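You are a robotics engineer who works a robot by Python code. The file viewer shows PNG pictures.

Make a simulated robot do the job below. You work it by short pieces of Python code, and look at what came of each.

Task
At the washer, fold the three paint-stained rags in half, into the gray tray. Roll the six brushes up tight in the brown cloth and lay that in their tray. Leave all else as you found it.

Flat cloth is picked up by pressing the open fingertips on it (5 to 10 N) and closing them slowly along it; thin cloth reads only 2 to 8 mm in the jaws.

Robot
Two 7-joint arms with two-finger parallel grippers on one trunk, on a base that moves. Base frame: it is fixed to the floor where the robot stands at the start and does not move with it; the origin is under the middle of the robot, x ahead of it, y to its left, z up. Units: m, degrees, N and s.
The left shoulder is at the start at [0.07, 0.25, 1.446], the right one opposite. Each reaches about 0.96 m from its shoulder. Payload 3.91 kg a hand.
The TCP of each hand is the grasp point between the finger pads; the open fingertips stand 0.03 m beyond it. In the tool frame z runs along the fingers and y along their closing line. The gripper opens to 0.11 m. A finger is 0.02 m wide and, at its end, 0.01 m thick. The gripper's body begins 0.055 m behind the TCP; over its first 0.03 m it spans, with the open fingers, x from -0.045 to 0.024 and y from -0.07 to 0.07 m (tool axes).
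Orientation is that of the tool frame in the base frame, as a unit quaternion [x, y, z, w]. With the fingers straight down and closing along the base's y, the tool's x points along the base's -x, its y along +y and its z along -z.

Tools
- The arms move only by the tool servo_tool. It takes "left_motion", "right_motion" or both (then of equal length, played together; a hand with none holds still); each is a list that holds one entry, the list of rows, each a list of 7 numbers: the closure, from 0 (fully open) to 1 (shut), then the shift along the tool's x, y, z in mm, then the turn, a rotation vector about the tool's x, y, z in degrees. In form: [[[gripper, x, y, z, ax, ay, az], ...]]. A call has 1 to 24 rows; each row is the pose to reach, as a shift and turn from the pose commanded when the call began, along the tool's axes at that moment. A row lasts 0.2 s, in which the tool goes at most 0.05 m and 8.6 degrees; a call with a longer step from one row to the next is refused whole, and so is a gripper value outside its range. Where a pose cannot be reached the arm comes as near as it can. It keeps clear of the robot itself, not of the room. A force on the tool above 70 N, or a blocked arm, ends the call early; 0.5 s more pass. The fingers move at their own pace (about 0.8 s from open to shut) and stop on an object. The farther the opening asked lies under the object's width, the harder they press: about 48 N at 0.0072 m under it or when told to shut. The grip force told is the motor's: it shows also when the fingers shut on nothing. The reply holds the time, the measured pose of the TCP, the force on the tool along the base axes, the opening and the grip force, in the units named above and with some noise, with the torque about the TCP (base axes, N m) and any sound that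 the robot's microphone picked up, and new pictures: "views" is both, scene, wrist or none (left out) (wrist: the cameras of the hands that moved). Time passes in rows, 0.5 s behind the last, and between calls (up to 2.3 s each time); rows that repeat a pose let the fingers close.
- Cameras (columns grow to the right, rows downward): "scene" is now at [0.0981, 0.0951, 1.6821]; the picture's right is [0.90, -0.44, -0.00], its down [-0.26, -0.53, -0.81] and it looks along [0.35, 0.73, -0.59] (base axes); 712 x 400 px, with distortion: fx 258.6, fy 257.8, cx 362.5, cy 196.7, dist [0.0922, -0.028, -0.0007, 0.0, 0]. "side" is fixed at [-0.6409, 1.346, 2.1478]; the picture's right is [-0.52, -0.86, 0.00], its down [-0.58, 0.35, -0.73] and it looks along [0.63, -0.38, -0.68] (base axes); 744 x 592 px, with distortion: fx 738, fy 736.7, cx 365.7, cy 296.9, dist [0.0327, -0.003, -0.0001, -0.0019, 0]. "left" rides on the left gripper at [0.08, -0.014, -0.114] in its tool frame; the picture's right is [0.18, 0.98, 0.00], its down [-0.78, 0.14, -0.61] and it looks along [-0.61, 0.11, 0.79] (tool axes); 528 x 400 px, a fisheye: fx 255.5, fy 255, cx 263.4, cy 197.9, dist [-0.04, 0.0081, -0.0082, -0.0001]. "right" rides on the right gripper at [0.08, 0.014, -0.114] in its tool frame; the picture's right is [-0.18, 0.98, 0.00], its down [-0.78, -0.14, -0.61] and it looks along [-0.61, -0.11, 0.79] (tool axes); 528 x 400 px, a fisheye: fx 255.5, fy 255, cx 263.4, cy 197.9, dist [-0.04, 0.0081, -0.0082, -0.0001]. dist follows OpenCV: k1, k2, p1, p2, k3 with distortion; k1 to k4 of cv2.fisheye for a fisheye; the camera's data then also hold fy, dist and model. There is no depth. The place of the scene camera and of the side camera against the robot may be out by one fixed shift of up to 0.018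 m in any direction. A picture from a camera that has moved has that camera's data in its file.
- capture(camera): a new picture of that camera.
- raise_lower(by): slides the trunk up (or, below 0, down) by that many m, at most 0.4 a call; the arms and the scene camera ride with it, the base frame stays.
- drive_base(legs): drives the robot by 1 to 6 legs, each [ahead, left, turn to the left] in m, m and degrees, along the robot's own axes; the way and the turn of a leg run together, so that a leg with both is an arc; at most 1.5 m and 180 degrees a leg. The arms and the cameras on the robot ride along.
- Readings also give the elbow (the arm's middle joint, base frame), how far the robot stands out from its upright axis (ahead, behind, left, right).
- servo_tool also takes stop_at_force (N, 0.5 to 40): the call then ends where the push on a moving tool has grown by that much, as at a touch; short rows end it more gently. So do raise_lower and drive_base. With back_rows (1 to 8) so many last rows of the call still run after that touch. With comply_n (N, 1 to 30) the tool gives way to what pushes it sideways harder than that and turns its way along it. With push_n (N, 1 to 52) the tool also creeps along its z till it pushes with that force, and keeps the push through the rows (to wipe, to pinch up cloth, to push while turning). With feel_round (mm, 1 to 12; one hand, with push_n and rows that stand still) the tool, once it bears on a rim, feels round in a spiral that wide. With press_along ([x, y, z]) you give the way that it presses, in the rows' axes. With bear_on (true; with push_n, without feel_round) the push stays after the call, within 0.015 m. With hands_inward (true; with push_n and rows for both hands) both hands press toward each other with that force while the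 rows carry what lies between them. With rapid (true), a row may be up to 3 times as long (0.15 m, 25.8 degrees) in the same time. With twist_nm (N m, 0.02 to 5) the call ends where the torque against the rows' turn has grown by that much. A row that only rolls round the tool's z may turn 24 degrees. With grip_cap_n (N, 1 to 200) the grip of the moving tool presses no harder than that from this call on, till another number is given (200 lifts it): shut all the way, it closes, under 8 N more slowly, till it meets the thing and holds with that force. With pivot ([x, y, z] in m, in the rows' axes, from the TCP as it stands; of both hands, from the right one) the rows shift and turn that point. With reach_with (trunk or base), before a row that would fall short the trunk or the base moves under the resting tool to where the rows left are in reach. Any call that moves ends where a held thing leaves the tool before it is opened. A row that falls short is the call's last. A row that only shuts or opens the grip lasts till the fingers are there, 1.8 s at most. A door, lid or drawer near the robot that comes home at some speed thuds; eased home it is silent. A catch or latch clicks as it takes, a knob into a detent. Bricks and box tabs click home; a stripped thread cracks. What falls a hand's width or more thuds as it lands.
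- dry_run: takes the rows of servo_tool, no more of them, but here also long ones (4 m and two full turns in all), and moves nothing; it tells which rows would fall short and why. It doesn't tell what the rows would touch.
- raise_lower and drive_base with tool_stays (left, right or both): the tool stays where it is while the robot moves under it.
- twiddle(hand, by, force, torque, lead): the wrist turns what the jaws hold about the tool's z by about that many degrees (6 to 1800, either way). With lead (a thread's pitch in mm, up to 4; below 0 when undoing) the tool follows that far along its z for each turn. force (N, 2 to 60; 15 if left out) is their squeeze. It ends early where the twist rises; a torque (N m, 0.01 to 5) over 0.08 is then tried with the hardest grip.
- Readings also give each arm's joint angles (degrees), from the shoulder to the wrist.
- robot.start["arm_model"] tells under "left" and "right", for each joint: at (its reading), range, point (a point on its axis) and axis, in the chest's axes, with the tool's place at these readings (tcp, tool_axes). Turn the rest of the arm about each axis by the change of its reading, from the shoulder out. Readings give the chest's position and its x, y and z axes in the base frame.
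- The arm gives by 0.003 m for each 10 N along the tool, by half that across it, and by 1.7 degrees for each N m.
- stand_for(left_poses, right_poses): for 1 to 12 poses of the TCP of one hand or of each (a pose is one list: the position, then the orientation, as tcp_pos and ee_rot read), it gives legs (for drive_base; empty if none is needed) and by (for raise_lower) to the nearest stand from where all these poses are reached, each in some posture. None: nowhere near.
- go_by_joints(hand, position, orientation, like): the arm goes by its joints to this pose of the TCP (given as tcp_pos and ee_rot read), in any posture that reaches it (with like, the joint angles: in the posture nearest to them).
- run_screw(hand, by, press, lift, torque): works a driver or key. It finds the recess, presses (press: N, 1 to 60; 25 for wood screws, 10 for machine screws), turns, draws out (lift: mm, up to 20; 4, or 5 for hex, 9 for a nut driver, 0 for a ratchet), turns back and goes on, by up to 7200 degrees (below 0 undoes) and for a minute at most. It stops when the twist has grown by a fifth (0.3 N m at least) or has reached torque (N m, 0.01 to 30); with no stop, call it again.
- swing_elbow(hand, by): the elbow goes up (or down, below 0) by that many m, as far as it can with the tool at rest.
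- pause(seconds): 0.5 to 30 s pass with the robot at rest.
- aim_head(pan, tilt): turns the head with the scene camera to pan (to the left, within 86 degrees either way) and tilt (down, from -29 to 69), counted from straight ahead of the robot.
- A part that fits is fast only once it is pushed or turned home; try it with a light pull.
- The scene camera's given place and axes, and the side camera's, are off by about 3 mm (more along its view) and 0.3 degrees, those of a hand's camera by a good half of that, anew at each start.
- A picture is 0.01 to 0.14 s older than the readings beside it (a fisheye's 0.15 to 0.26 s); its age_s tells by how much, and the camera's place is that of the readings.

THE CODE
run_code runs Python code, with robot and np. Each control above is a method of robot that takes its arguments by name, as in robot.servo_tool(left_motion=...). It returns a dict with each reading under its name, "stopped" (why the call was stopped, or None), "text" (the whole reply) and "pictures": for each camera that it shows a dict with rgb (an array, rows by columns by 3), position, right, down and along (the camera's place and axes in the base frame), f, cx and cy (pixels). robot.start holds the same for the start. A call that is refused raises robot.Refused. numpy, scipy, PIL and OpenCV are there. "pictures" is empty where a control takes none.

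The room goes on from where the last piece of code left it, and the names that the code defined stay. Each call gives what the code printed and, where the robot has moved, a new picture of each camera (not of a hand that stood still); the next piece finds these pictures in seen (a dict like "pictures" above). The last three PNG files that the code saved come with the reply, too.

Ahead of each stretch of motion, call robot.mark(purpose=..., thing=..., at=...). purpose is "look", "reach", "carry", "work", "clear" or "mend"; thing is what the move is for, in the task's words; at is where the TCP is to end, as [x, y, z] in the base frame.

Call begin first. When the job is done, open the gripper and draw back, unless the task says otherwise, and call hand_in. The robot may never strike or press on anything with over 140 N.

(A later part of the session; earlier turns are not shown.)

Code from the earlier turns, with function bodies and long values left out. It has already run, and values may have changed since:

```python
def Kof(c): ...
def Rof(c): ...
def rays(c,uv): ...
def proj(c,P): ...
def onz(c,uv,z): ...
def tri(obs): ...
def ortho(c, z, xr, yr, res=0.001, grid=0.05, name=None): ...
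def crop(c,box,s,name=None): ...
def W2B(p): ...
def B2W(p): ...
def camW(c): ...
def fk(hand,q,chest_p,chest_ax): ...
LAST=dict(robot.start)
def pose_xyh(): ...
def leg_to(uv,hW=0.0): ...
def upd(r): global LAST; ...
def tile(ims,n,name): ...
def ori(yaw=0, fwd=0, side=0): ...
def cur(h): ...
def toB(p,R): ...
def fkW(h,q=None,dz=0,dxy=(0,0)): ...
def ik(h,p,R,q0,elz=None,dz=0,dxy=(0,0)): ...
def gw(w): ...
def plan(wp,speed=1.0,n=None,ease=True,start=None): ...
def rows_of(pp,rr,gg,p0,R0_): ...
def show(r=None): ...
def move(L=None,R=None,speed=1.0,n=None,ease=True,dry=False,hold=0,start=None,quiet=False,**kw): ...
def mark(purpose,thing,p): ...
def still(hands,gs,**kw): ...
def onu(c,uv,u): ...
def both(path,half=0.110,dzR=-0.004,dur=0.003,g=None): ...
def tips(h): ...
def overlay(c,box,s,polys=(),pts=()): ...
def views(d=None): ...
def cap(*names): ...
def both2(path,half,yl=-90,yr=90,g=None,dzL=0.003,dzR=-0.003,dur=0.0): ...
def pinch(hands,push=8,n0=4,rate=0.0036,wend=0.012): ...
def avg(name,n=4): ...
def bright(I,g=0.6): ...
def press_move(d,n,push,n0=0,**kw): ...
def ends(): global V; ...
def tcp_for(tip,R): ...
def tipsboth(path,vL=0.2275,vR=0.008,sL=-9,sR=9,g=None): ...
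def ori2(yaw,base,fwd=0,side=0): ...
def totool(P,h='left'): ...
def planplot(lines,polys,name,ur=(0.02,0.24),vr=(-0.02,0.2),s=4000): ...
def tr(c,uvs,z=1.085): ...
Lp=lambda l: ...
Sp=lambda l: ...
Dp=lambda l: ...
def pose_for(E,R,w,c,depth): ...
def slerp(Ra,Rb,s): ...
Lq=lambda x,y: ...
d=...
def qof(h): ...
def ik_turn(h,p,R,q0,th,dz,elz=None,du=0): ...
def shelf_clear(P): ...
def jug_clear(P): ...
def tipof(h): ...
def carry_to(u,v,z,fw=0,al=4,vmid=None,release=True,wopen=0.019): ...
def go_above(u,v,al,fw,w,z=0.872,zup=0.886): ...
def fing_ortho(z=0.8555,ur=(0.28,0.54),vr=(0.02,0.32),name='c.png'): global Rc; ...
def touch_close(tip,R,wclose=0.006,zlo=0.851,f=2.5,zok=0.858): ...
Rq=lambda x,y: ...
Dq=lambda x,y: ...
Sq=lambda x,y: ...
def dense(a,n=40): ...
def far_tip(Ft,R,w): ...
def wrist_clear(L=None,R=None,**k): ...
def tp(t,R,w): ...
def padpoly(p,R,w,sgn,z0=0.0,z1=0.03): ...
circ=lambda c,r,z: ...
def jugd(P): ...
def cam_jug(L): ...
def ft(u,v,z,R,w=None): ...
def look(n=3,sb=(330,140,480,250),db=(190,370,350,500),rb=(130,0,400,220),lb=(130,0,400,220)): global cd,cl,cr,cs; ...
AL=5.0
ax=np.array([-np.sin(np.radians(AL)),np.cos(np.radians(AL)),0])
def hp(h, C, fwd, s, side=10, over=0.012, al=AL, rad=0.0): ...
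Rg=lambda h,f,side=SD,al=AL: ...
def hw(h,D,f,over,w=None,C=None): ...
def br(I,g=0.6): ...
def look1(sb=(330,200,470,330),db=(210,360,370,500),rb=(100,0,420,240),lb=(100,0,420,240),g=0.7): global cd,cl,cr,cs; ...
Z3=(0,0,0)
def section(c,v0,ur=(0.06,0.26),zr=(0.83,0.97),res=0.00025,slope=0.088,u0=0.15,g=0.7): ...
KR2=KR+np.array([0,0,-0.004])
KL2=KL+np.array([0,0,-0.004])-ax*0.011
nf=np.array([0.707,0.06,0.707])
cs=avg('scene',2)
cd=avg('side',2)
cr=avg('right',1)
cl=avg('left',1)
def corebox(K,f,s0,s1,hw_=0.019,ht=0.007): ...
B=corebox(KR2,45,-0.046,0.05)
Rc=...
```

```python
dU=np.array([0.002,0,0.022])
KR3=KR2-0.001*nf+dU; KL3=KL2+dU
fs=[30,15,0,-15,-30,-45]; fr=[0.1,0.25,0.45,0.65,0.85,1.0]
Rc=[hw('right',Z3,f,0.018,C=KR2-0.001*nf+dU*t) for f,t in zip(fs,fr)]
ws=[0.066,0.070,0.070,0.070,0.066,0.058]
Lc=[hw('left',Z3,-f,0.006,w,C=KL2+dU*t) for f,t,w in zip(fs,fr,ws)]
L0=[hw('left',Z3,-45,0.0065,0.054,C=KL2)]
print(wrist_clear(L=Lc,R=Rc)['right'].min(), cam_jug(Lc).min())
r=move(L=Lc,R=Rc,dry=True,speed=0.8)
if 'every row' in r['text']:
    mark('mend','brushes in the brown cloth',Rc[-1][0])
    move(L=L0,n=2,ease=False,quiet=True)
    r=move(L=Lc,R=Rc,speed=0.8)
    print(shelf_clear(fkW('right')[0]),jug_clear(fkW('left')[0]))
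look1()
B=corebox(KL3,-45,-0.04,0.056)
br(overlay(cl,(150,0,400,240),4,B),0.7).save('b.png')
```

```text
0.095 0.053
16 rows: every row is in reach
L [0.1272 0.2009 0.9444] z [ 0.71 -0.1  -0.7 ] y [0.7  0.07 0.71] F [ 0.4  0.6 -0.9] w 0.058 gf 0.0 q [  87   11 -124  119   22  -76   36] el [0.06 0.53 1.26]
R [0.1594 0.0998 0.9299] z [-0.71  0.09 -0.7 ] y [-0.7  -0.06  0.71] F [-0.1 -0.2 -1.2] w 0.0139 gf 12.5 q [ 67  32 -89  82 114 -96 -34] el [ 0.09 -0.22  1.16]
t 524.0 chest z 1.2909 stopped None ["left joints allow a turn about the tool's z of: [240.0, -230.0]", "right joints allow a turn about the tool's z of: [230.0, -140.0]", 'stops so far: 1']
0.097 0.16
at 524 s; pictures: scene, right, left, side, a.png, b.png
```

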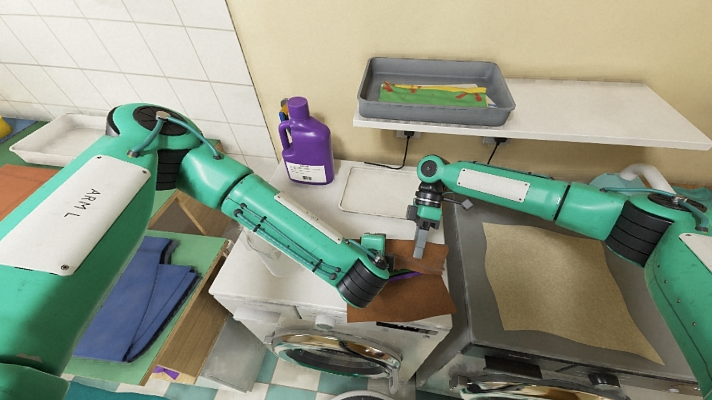

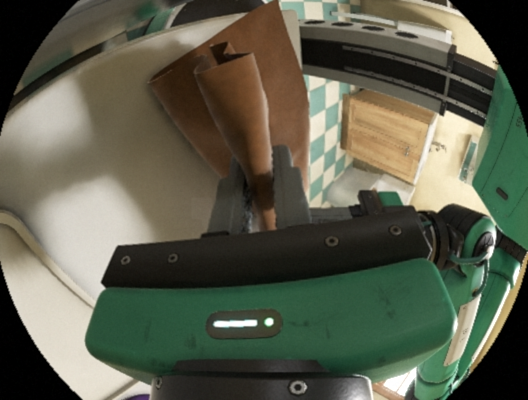

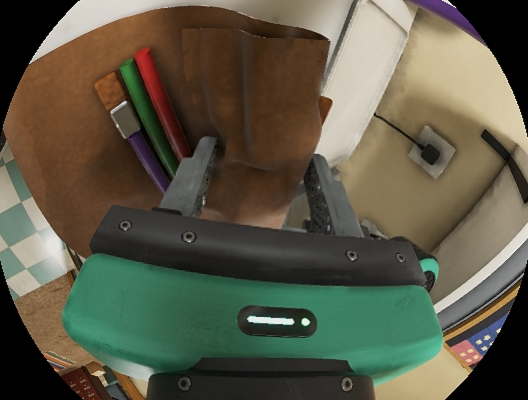

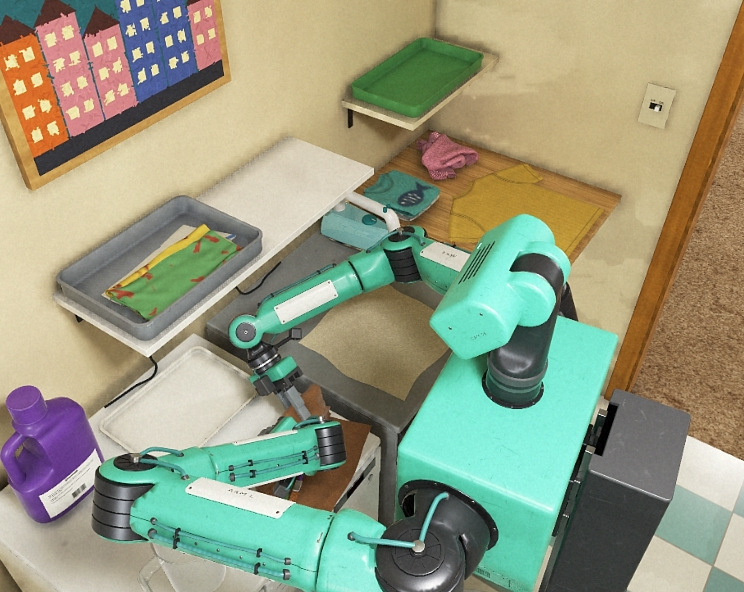

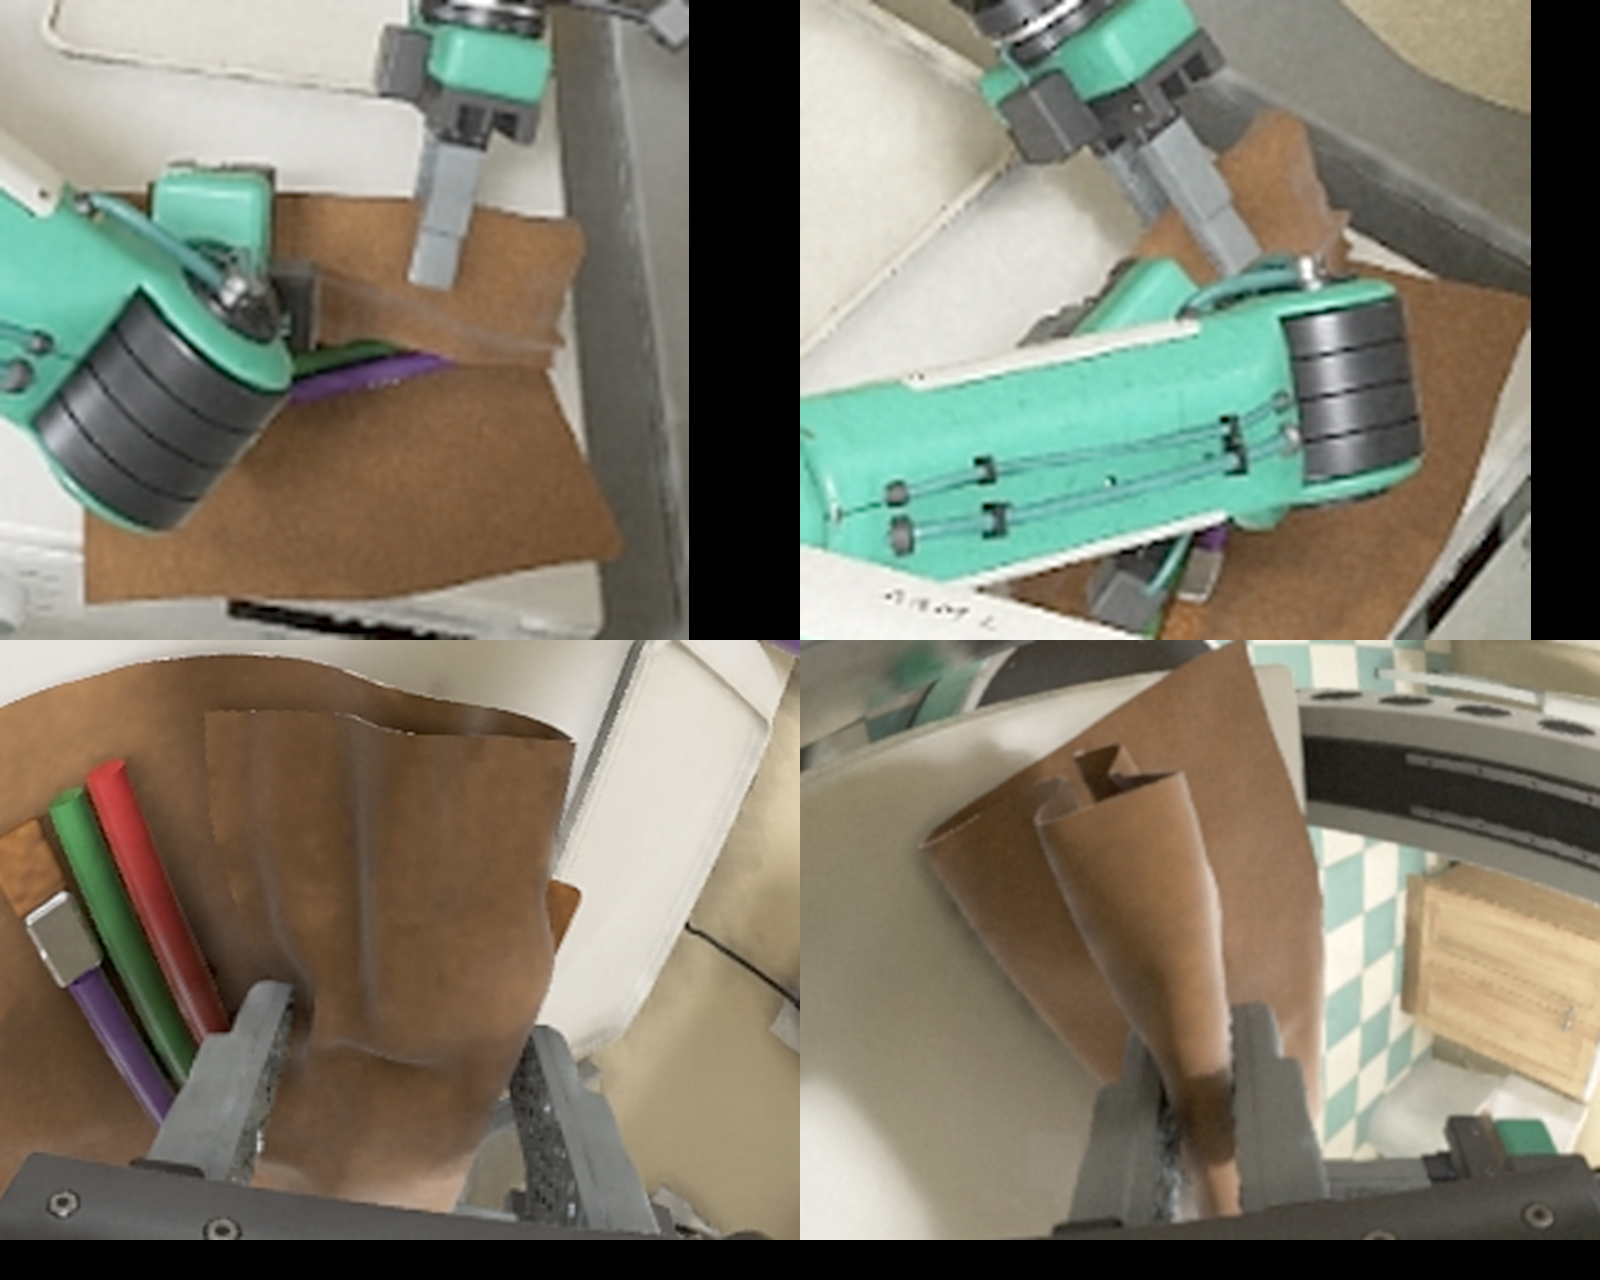

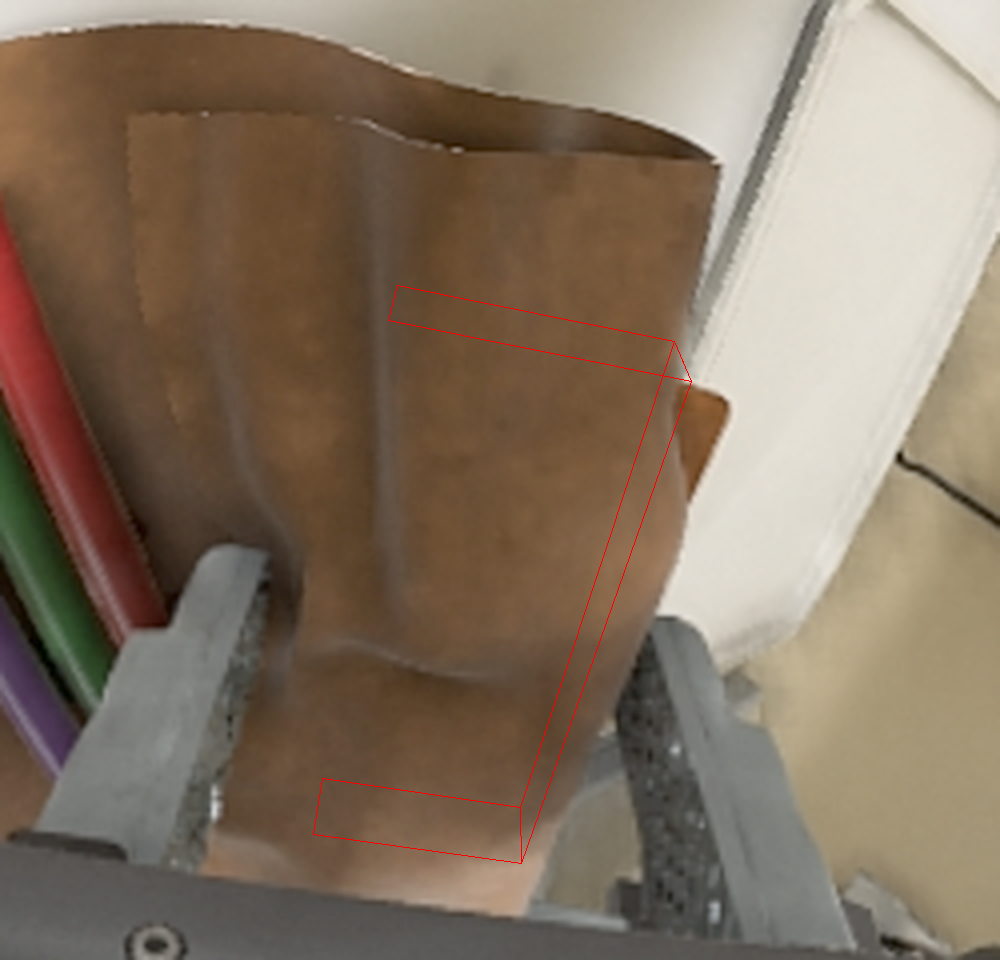

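```python
KL3=KL3+0.003*nf
mark('mend','brushes in the brown cloth',cur('left')[0])
r=move(L=[hw('left',Z3,45,0.008,0.046,C=KL3),hw('left',Z3,45,0.008,0.0,C=KL3)],n=3,ease=False,hold=5,grip_cap_n=16)
if LAST['left_grip_force']<8:
    r=upd(robot.pause(seconds=0.6)); show(r)
ok=0.036<LAST['left_grip_width']<0.043 and LAST['left_grip_force']>8
print(ok)
look1(lb=(60,0,400,240))
```

```text
L [0.1312 0.2006 0.9442] z [ 0.71 -0.1  -0.69] y [0.7  0.07 0.71] F [3.8 7.4 1.9] w 0.0258 gf 12.4 q [  87   11 -124  118   22  -76   35] el [0.06 0.53 1.26]
R [0.1593 0.0999 0.9297] z [-0.71  0.09 -0.7 ] y [-0.7  -0.06  0.71] F [-0.1 -0.1 -1.2] w 0.0139 gf 13.3 q [ 67  32 -89  82 114 -96 -34] el [ 0.09 -0.22  1.16]
t 527.9 chest z 1.2909 stopped None ["left joints allow a turn about the tool's z of: [240.0, -240.0]", 'stops so far: 1']
False
at 529 s; pictures: scene, left, side, a.png
```

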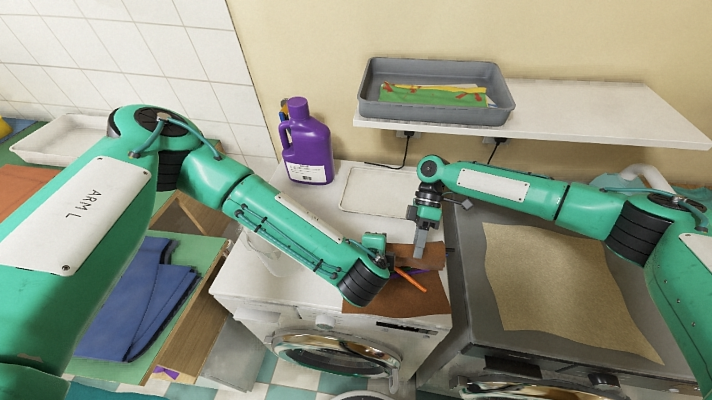

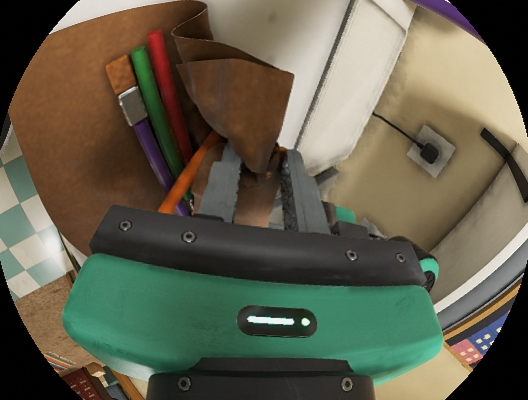

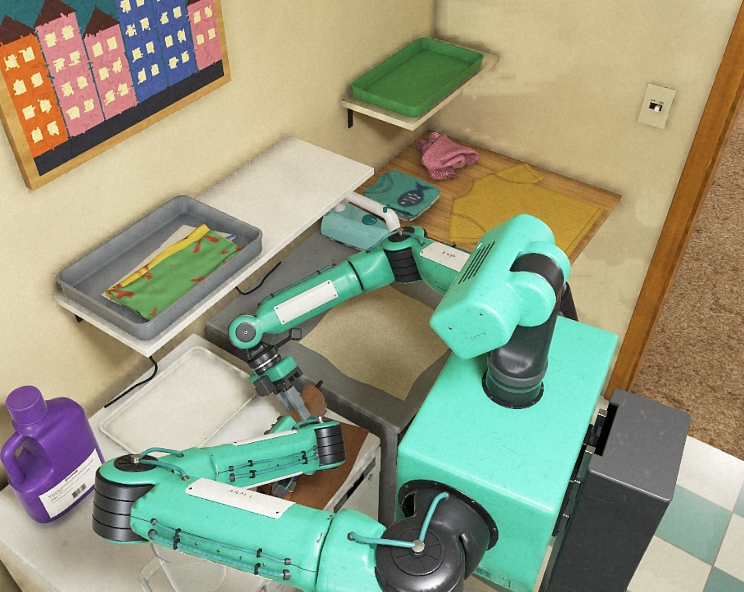

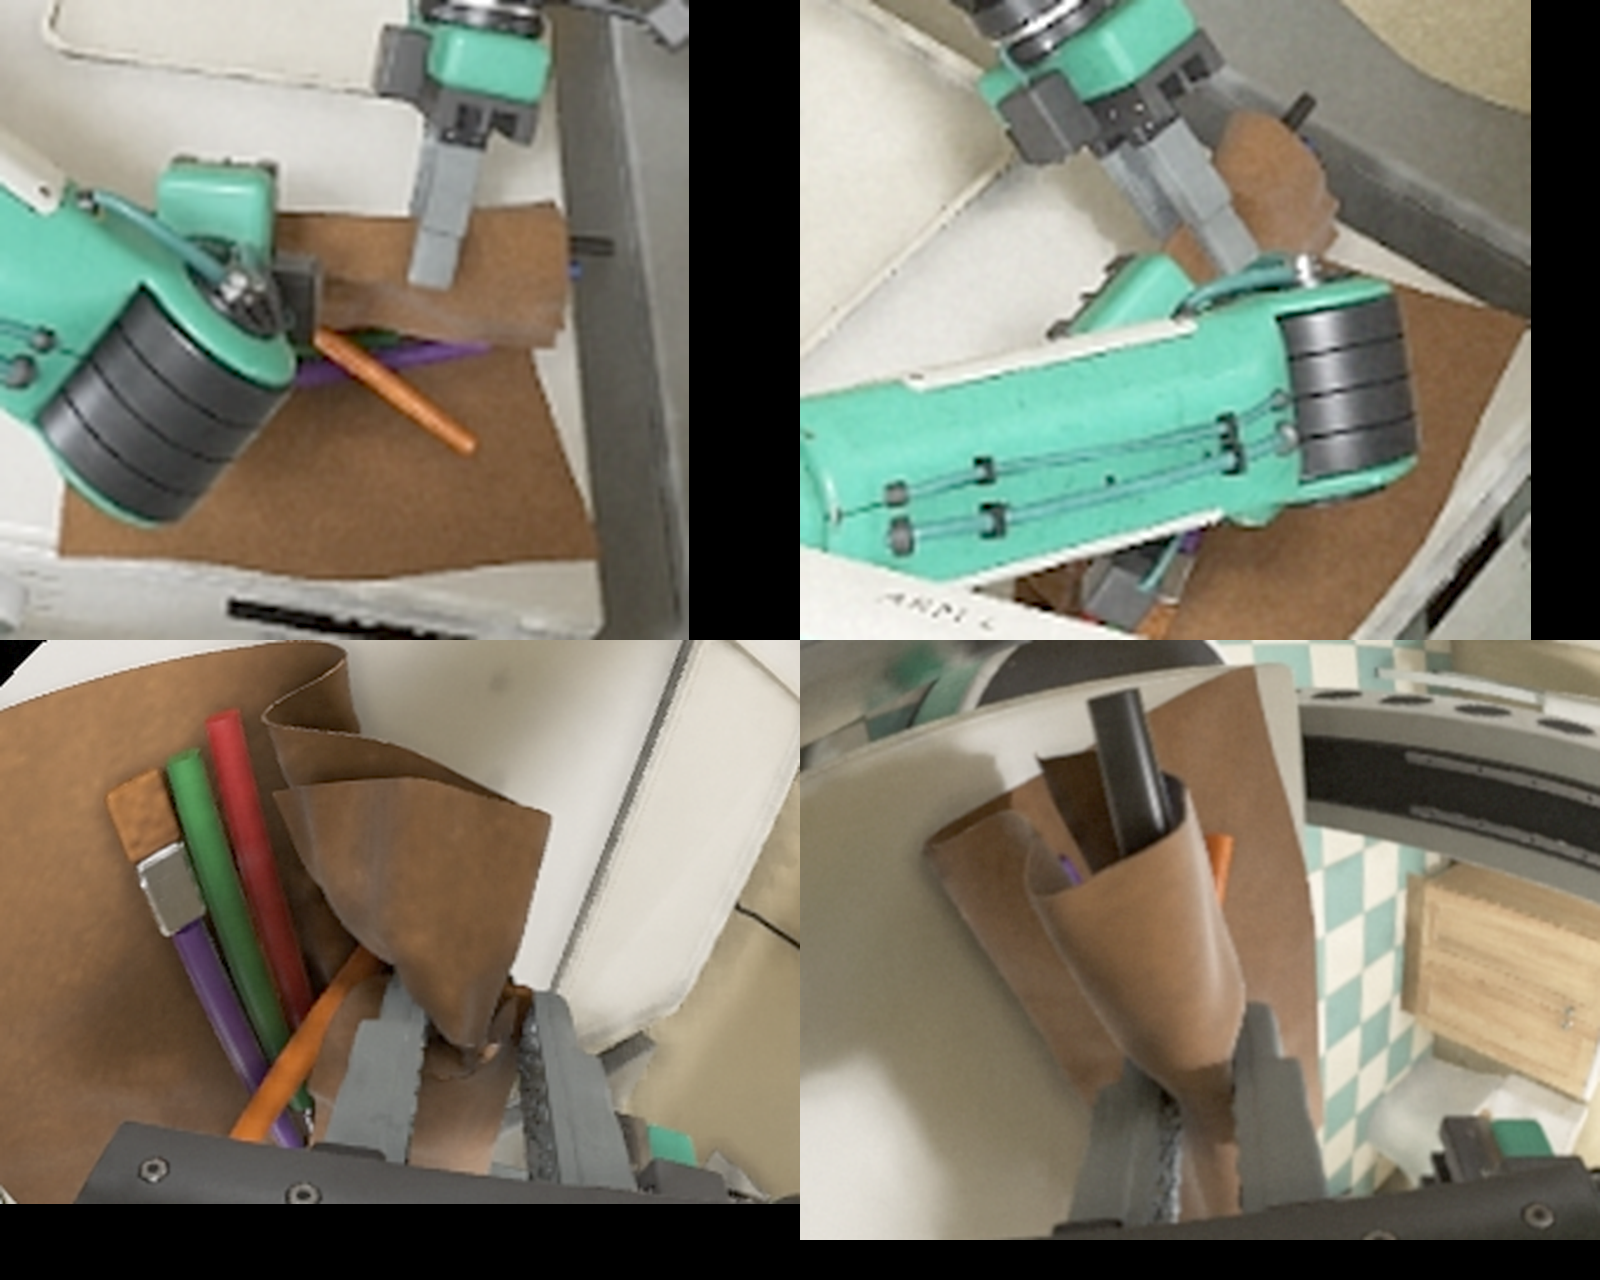

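```python
r=upd(robot.pause(seconds=0.5)); show(r); print(LAST['left_wrist_torque'],LAST['right_wrist_torque'],LAST['left_mean force'])
cl=avg('left',2); cs=avg('scene',2); cd=avg('side',2); cr=avg('right',1)
tile([br(crop(cl,(130,90,340,240),4.5),0.65),br(crop(cs,(335,230,465,325),7),0.8),br(crop(cd,(235,370,385,520),4.6),0.8),br(ortho(cs,0.858,(-0.02,0.24),(-0.04,0.32),0.0004,0.02),0.8)],2,'a.png')
```

```text
L [0.131  0.2001 0.9435] z [ 0.71 -0.1  -0.69] y [0.7  0.06 0.71] F [ 0.7 -1.6 -0.2] w 0.0252 gf 12.8 q [  87   11 -124  118   22  -76   35] el [0.06 0.53 1.26]
R [0.1594 0.1    0.9297] z [-0.71  0.1  -0.7 ] y [-0.7  -0.06  0.71] F [-0.4  2.3 -1.5] w 0.0139 gf 13.4 q [ 67  32 -89  82 114 -96 -34] el [ 0.09 -0.22  1.16]
t 529.4 chest z 1.2909 stopped None ['stops so far: 1']
[-0.1, -0.13, -0.14] [-0.03, 0.02, -0.07] [1.38, -1.44, -0.28]
at 529 s; pictures: scene, side, a.png
```

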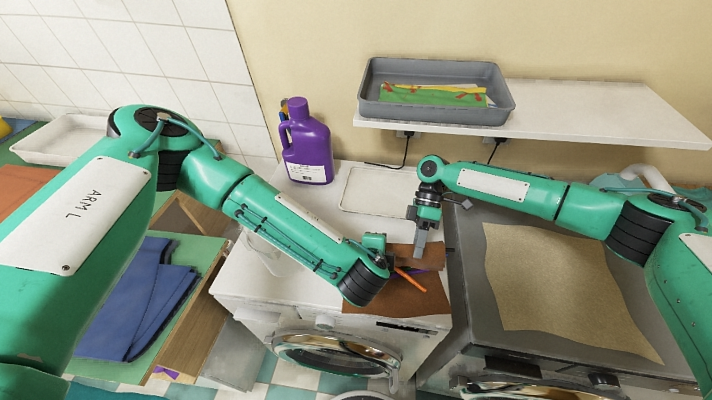

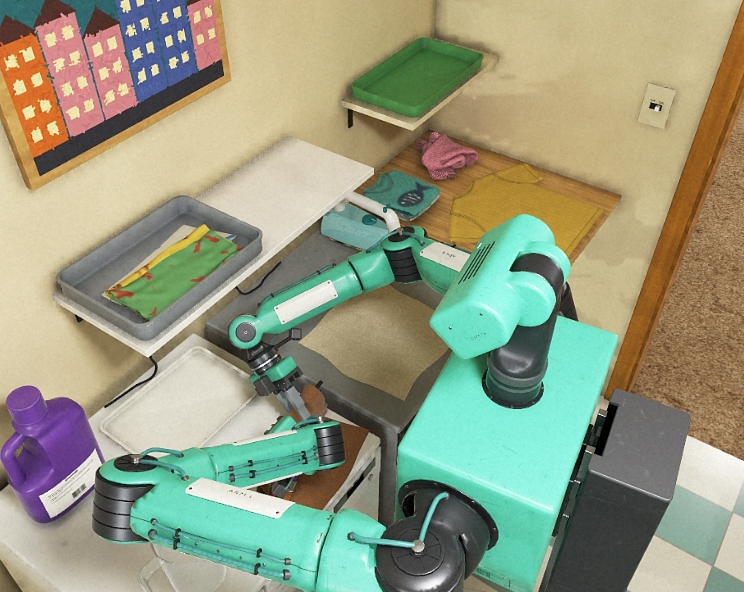

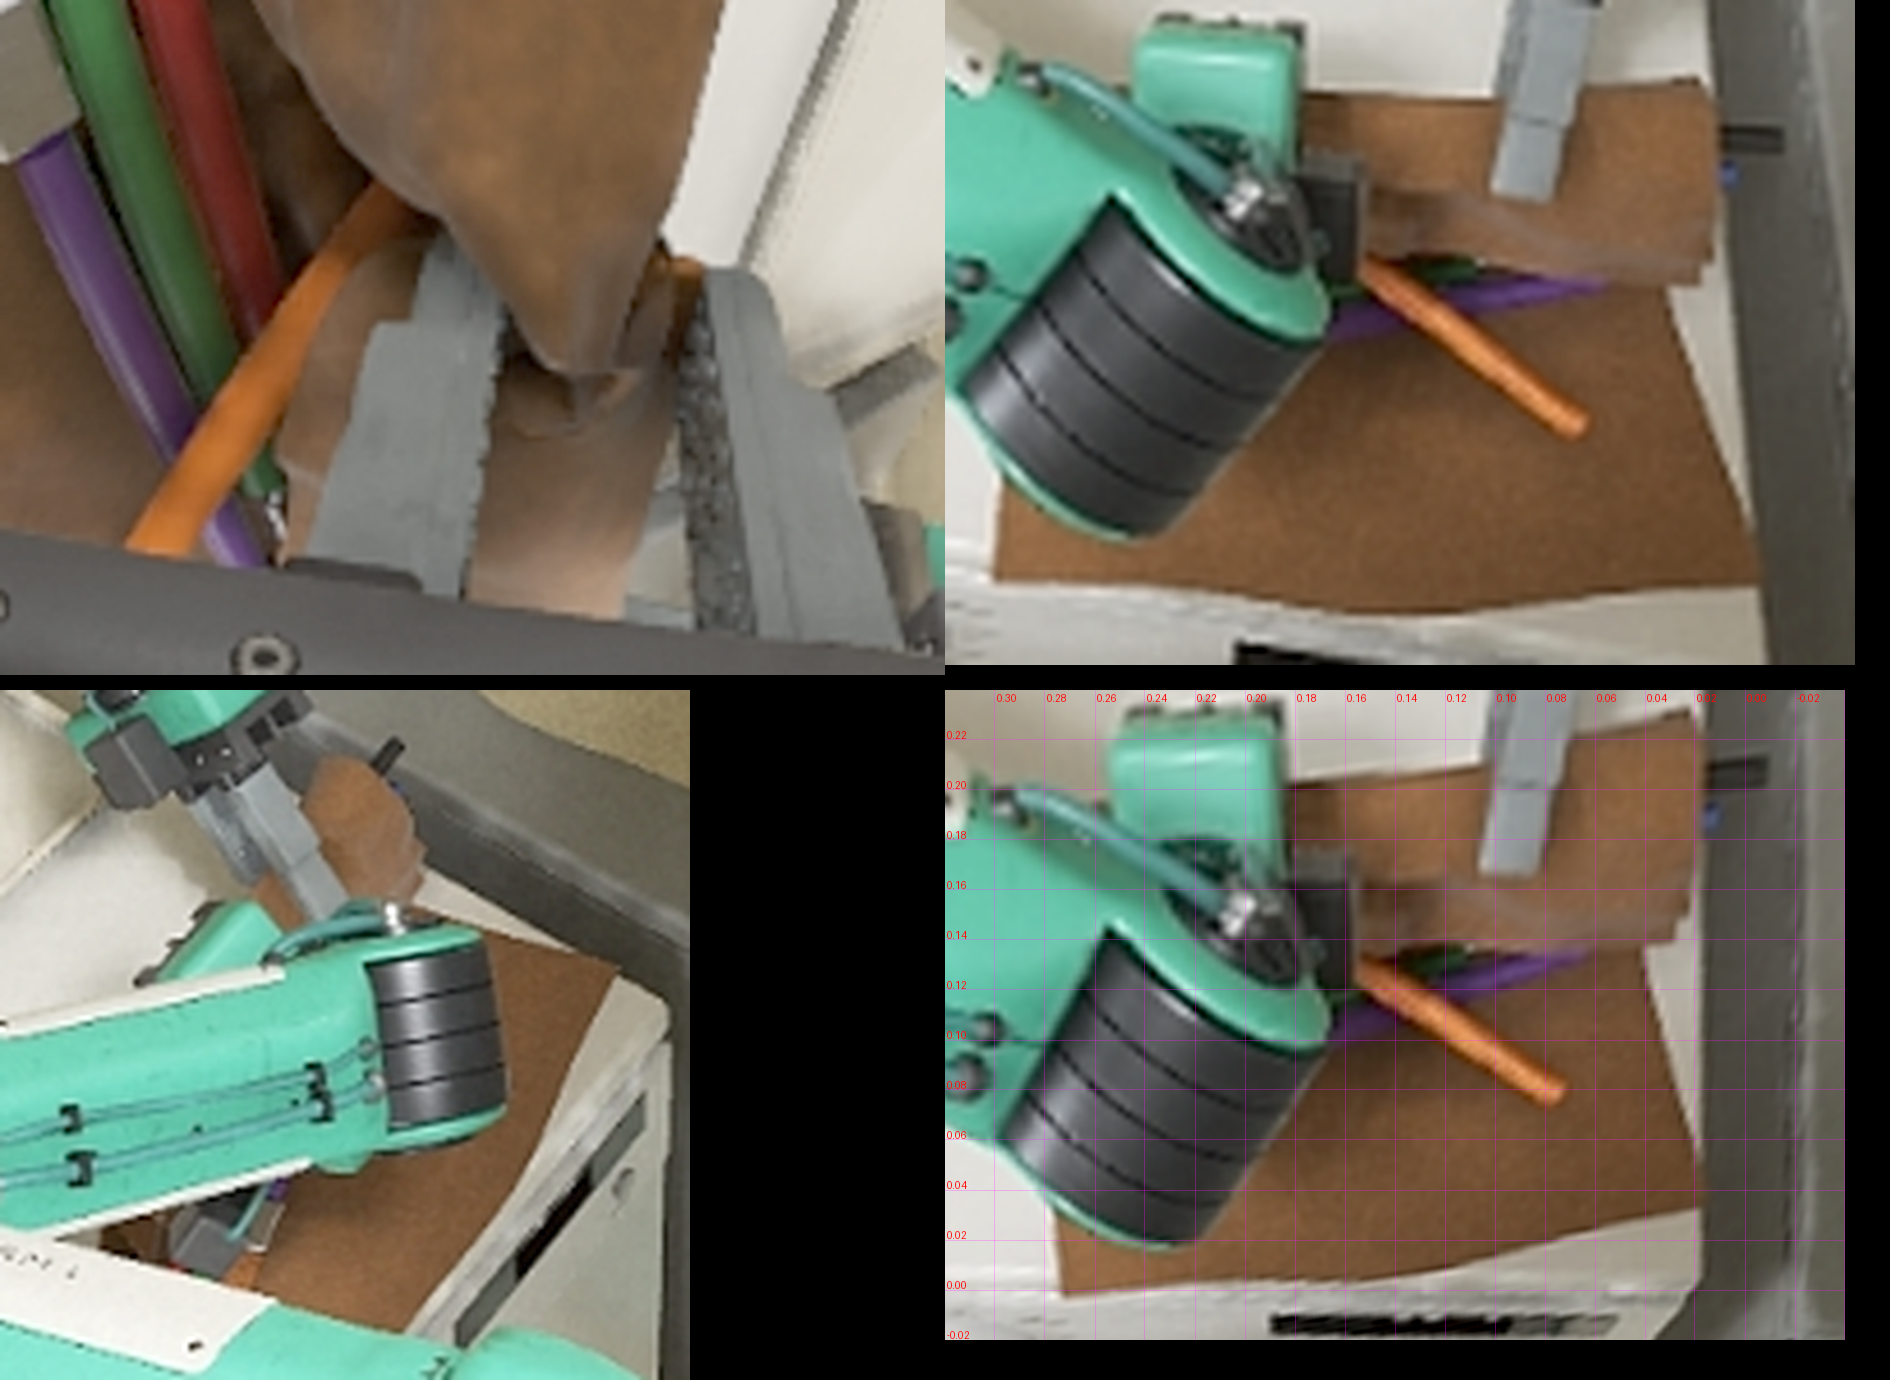

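```python
mark('mend','brown cloth',cur('left')[0])
move(L=[hw('left',Z3,45,0.008,0.056,C=KL3)],n=3,ease=False,quiet=True)
Lc=[hw('left',(0,0,0.003),42,-0.02,0.064,C=KL3),hw('left',(0.0,0.035,0.01),20,-0.065,0.05,C=KL3)]
print(cam_jug(Lc))
r=move(L=Lc,speed=0.6)
look1(lb=(80,40,400,280))
```

```text
[0.091 0.097 0.101 0.104 0.107 0.109 0.111 0.112]
L [0.1135 0.2458 1.0291] z [ 0.35 -0.13 -0.93] y [0.94 0.08 0.34] F [ 0.5  0.1 -0.5] w 0.0505 gf 0.0 q [ 101   23 -115  123   63  -62   14] el [0.02 0.61 1.35]
R [0.1595 0.0998 0.9299] z [-0.71  0.1  -0.7 ] y [-0.7  -0.06  0.71] F [-0.3 -0.1 -0.7] w 0.0139 gf 13.0 q [ 68  32 -89  82 114 -96 -34] el [ 0.09 -0.22  1.16]
t 532.6 chest z 1.2904 stopped None ["left joints allow a turn about the tool's z of: [210.0, -200.0]", 'stops so far: 1']
at 533 s; pictures: scene, left, side, a.png
```

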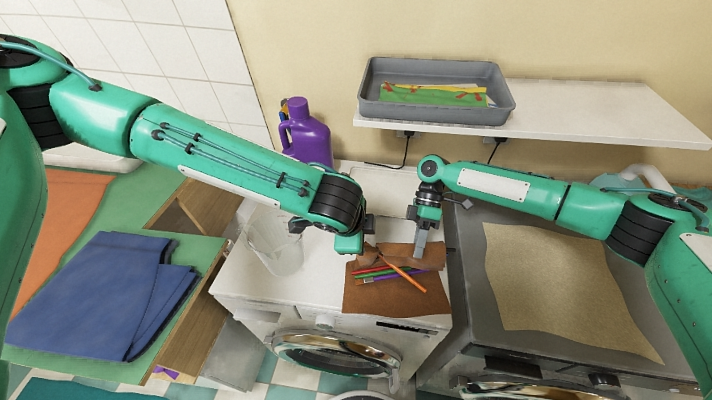

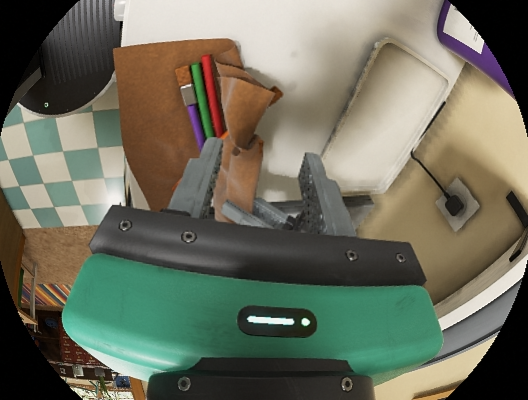

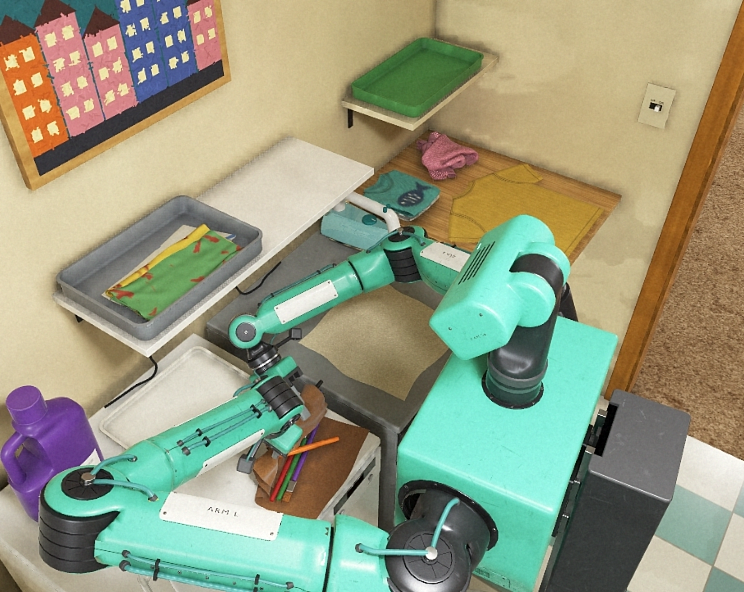

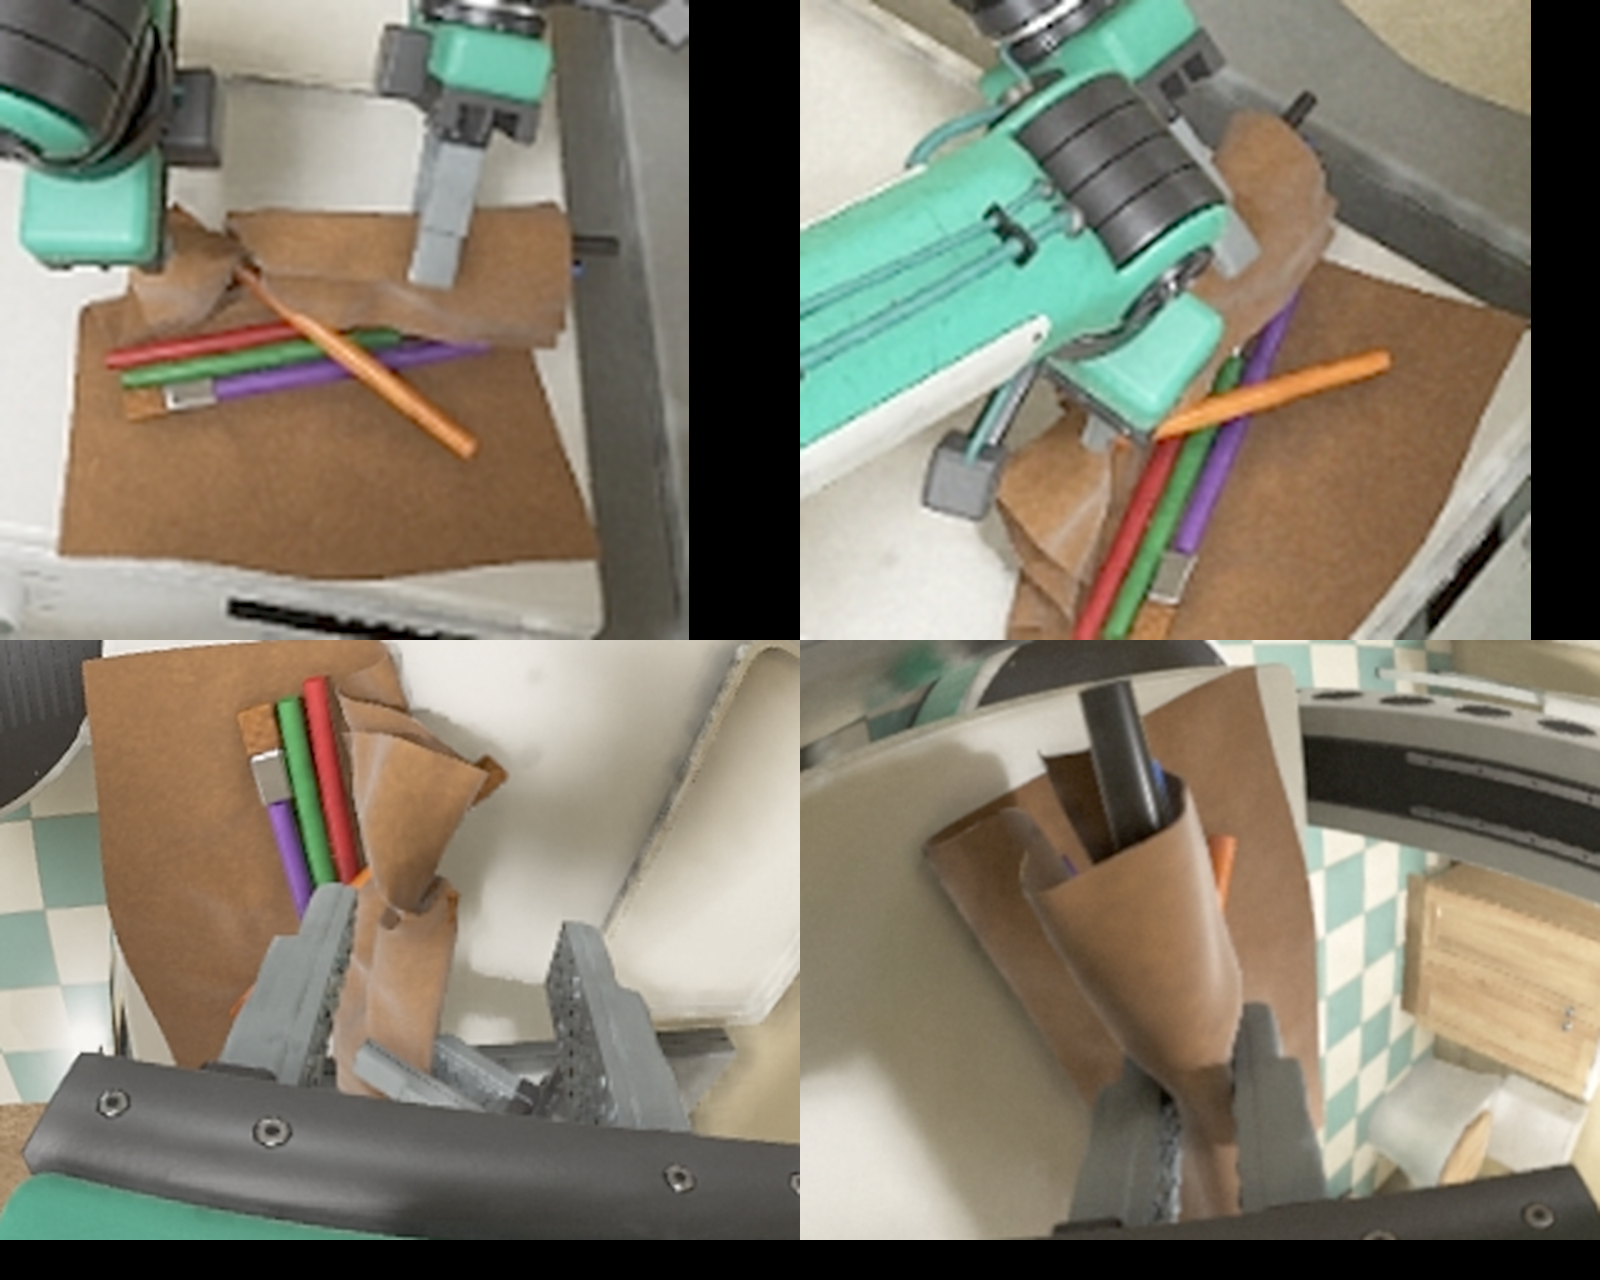

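```python
cl=avg('left',3); cs=avg('scene',3); cd=avg('side',3)
E=tri([(cs,(425.3,290.6)),(cd,(338.3,438.4))]); print(E)
def ray(c,uv):
    p=onz(c,uv,0.86); d=np.array(p)-c['position']; return d/np.linalg.norm(d)
def plane(c,a,b):
    n=np.cross(ray(c,a),ray(c,b)); return n/np.linalg.norm(n)
n1=plane(cs,(425.3,290.6),(388.0,263.0)); n2=plane(cd,(338.3,438.4),(289.0,454.5))
d=np.cross(n1,n2); d/=np.linalg.norm(d); d*=np.sign(d[1]); print(d, E[0]+d*0.2)
ln=[[E[0],E[0]+d*0.2]]; pts=[E[0]+d*s for s in (0.05,0.1,0.15,0.2)]
tile([br(overlay(cl,(160,40,310,220),4.5,ln,pts),0.7),br(overlay(cs,(340,230,450,320),8,ln,pts),0.8),br(overlay(cd,(240,410,350,510),7,ln,pts),0.8),br(crop(cl,(205,115,285,185),10),0.7)],2,'a.png')
```

```text
(array([0.0747, 0.0764, 0.8668]), [0.0005, 0.0005])
Traceback (most recent call last):
  File "code174", line 8, in <module>
    d=np.cross(n1,n2); d/=np.linalg.norm(d); d*=np.sign(d[1]); print(d, E[0]+d*0.2)
                                                        ~^^^
IndexError: index 1 is out of bounds for axis 0 with size 1
at 533 s; pictures: none, as the robot has not moved
```

```python
def ray(c,uv):
    p=np.ravel(onz(c,uv,0.86)); d=p-np.ravel(c['position']); return d/np.linalg.norm(d)
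n1=plane(cs,(425.3,290.6),(388.0,263.0)); n2=plane(cd,(338.3,438.4),(289.0,454.5))
d=np.cross(n1,n2); d/=np.linalg.norm(d); d*=np.sign(d[1]); print(d, E[0]+d*0.2)
ln=[[E[0],E[0]+d*0.2]]; pts=[E[0]+d*s for s in (0.05,0.1,0.15,0.2)]
tile([br(overlay(cl,(160,40,310,220),4.5,ln,pts),0.7),br(overlay(cs,(340,230,450,320),8,ln,pts),0.8),br(overlay(cd,(240,410,350,510),7,ln,pts),0.8),br(crop(cl,(205,115,285,185),10),0.7)],2,'a.png')
```

```text
[0.4927 0.8649 0.0956] [0.1732 0.2494 0.8859]
at 533 s; pictures: a.png
```

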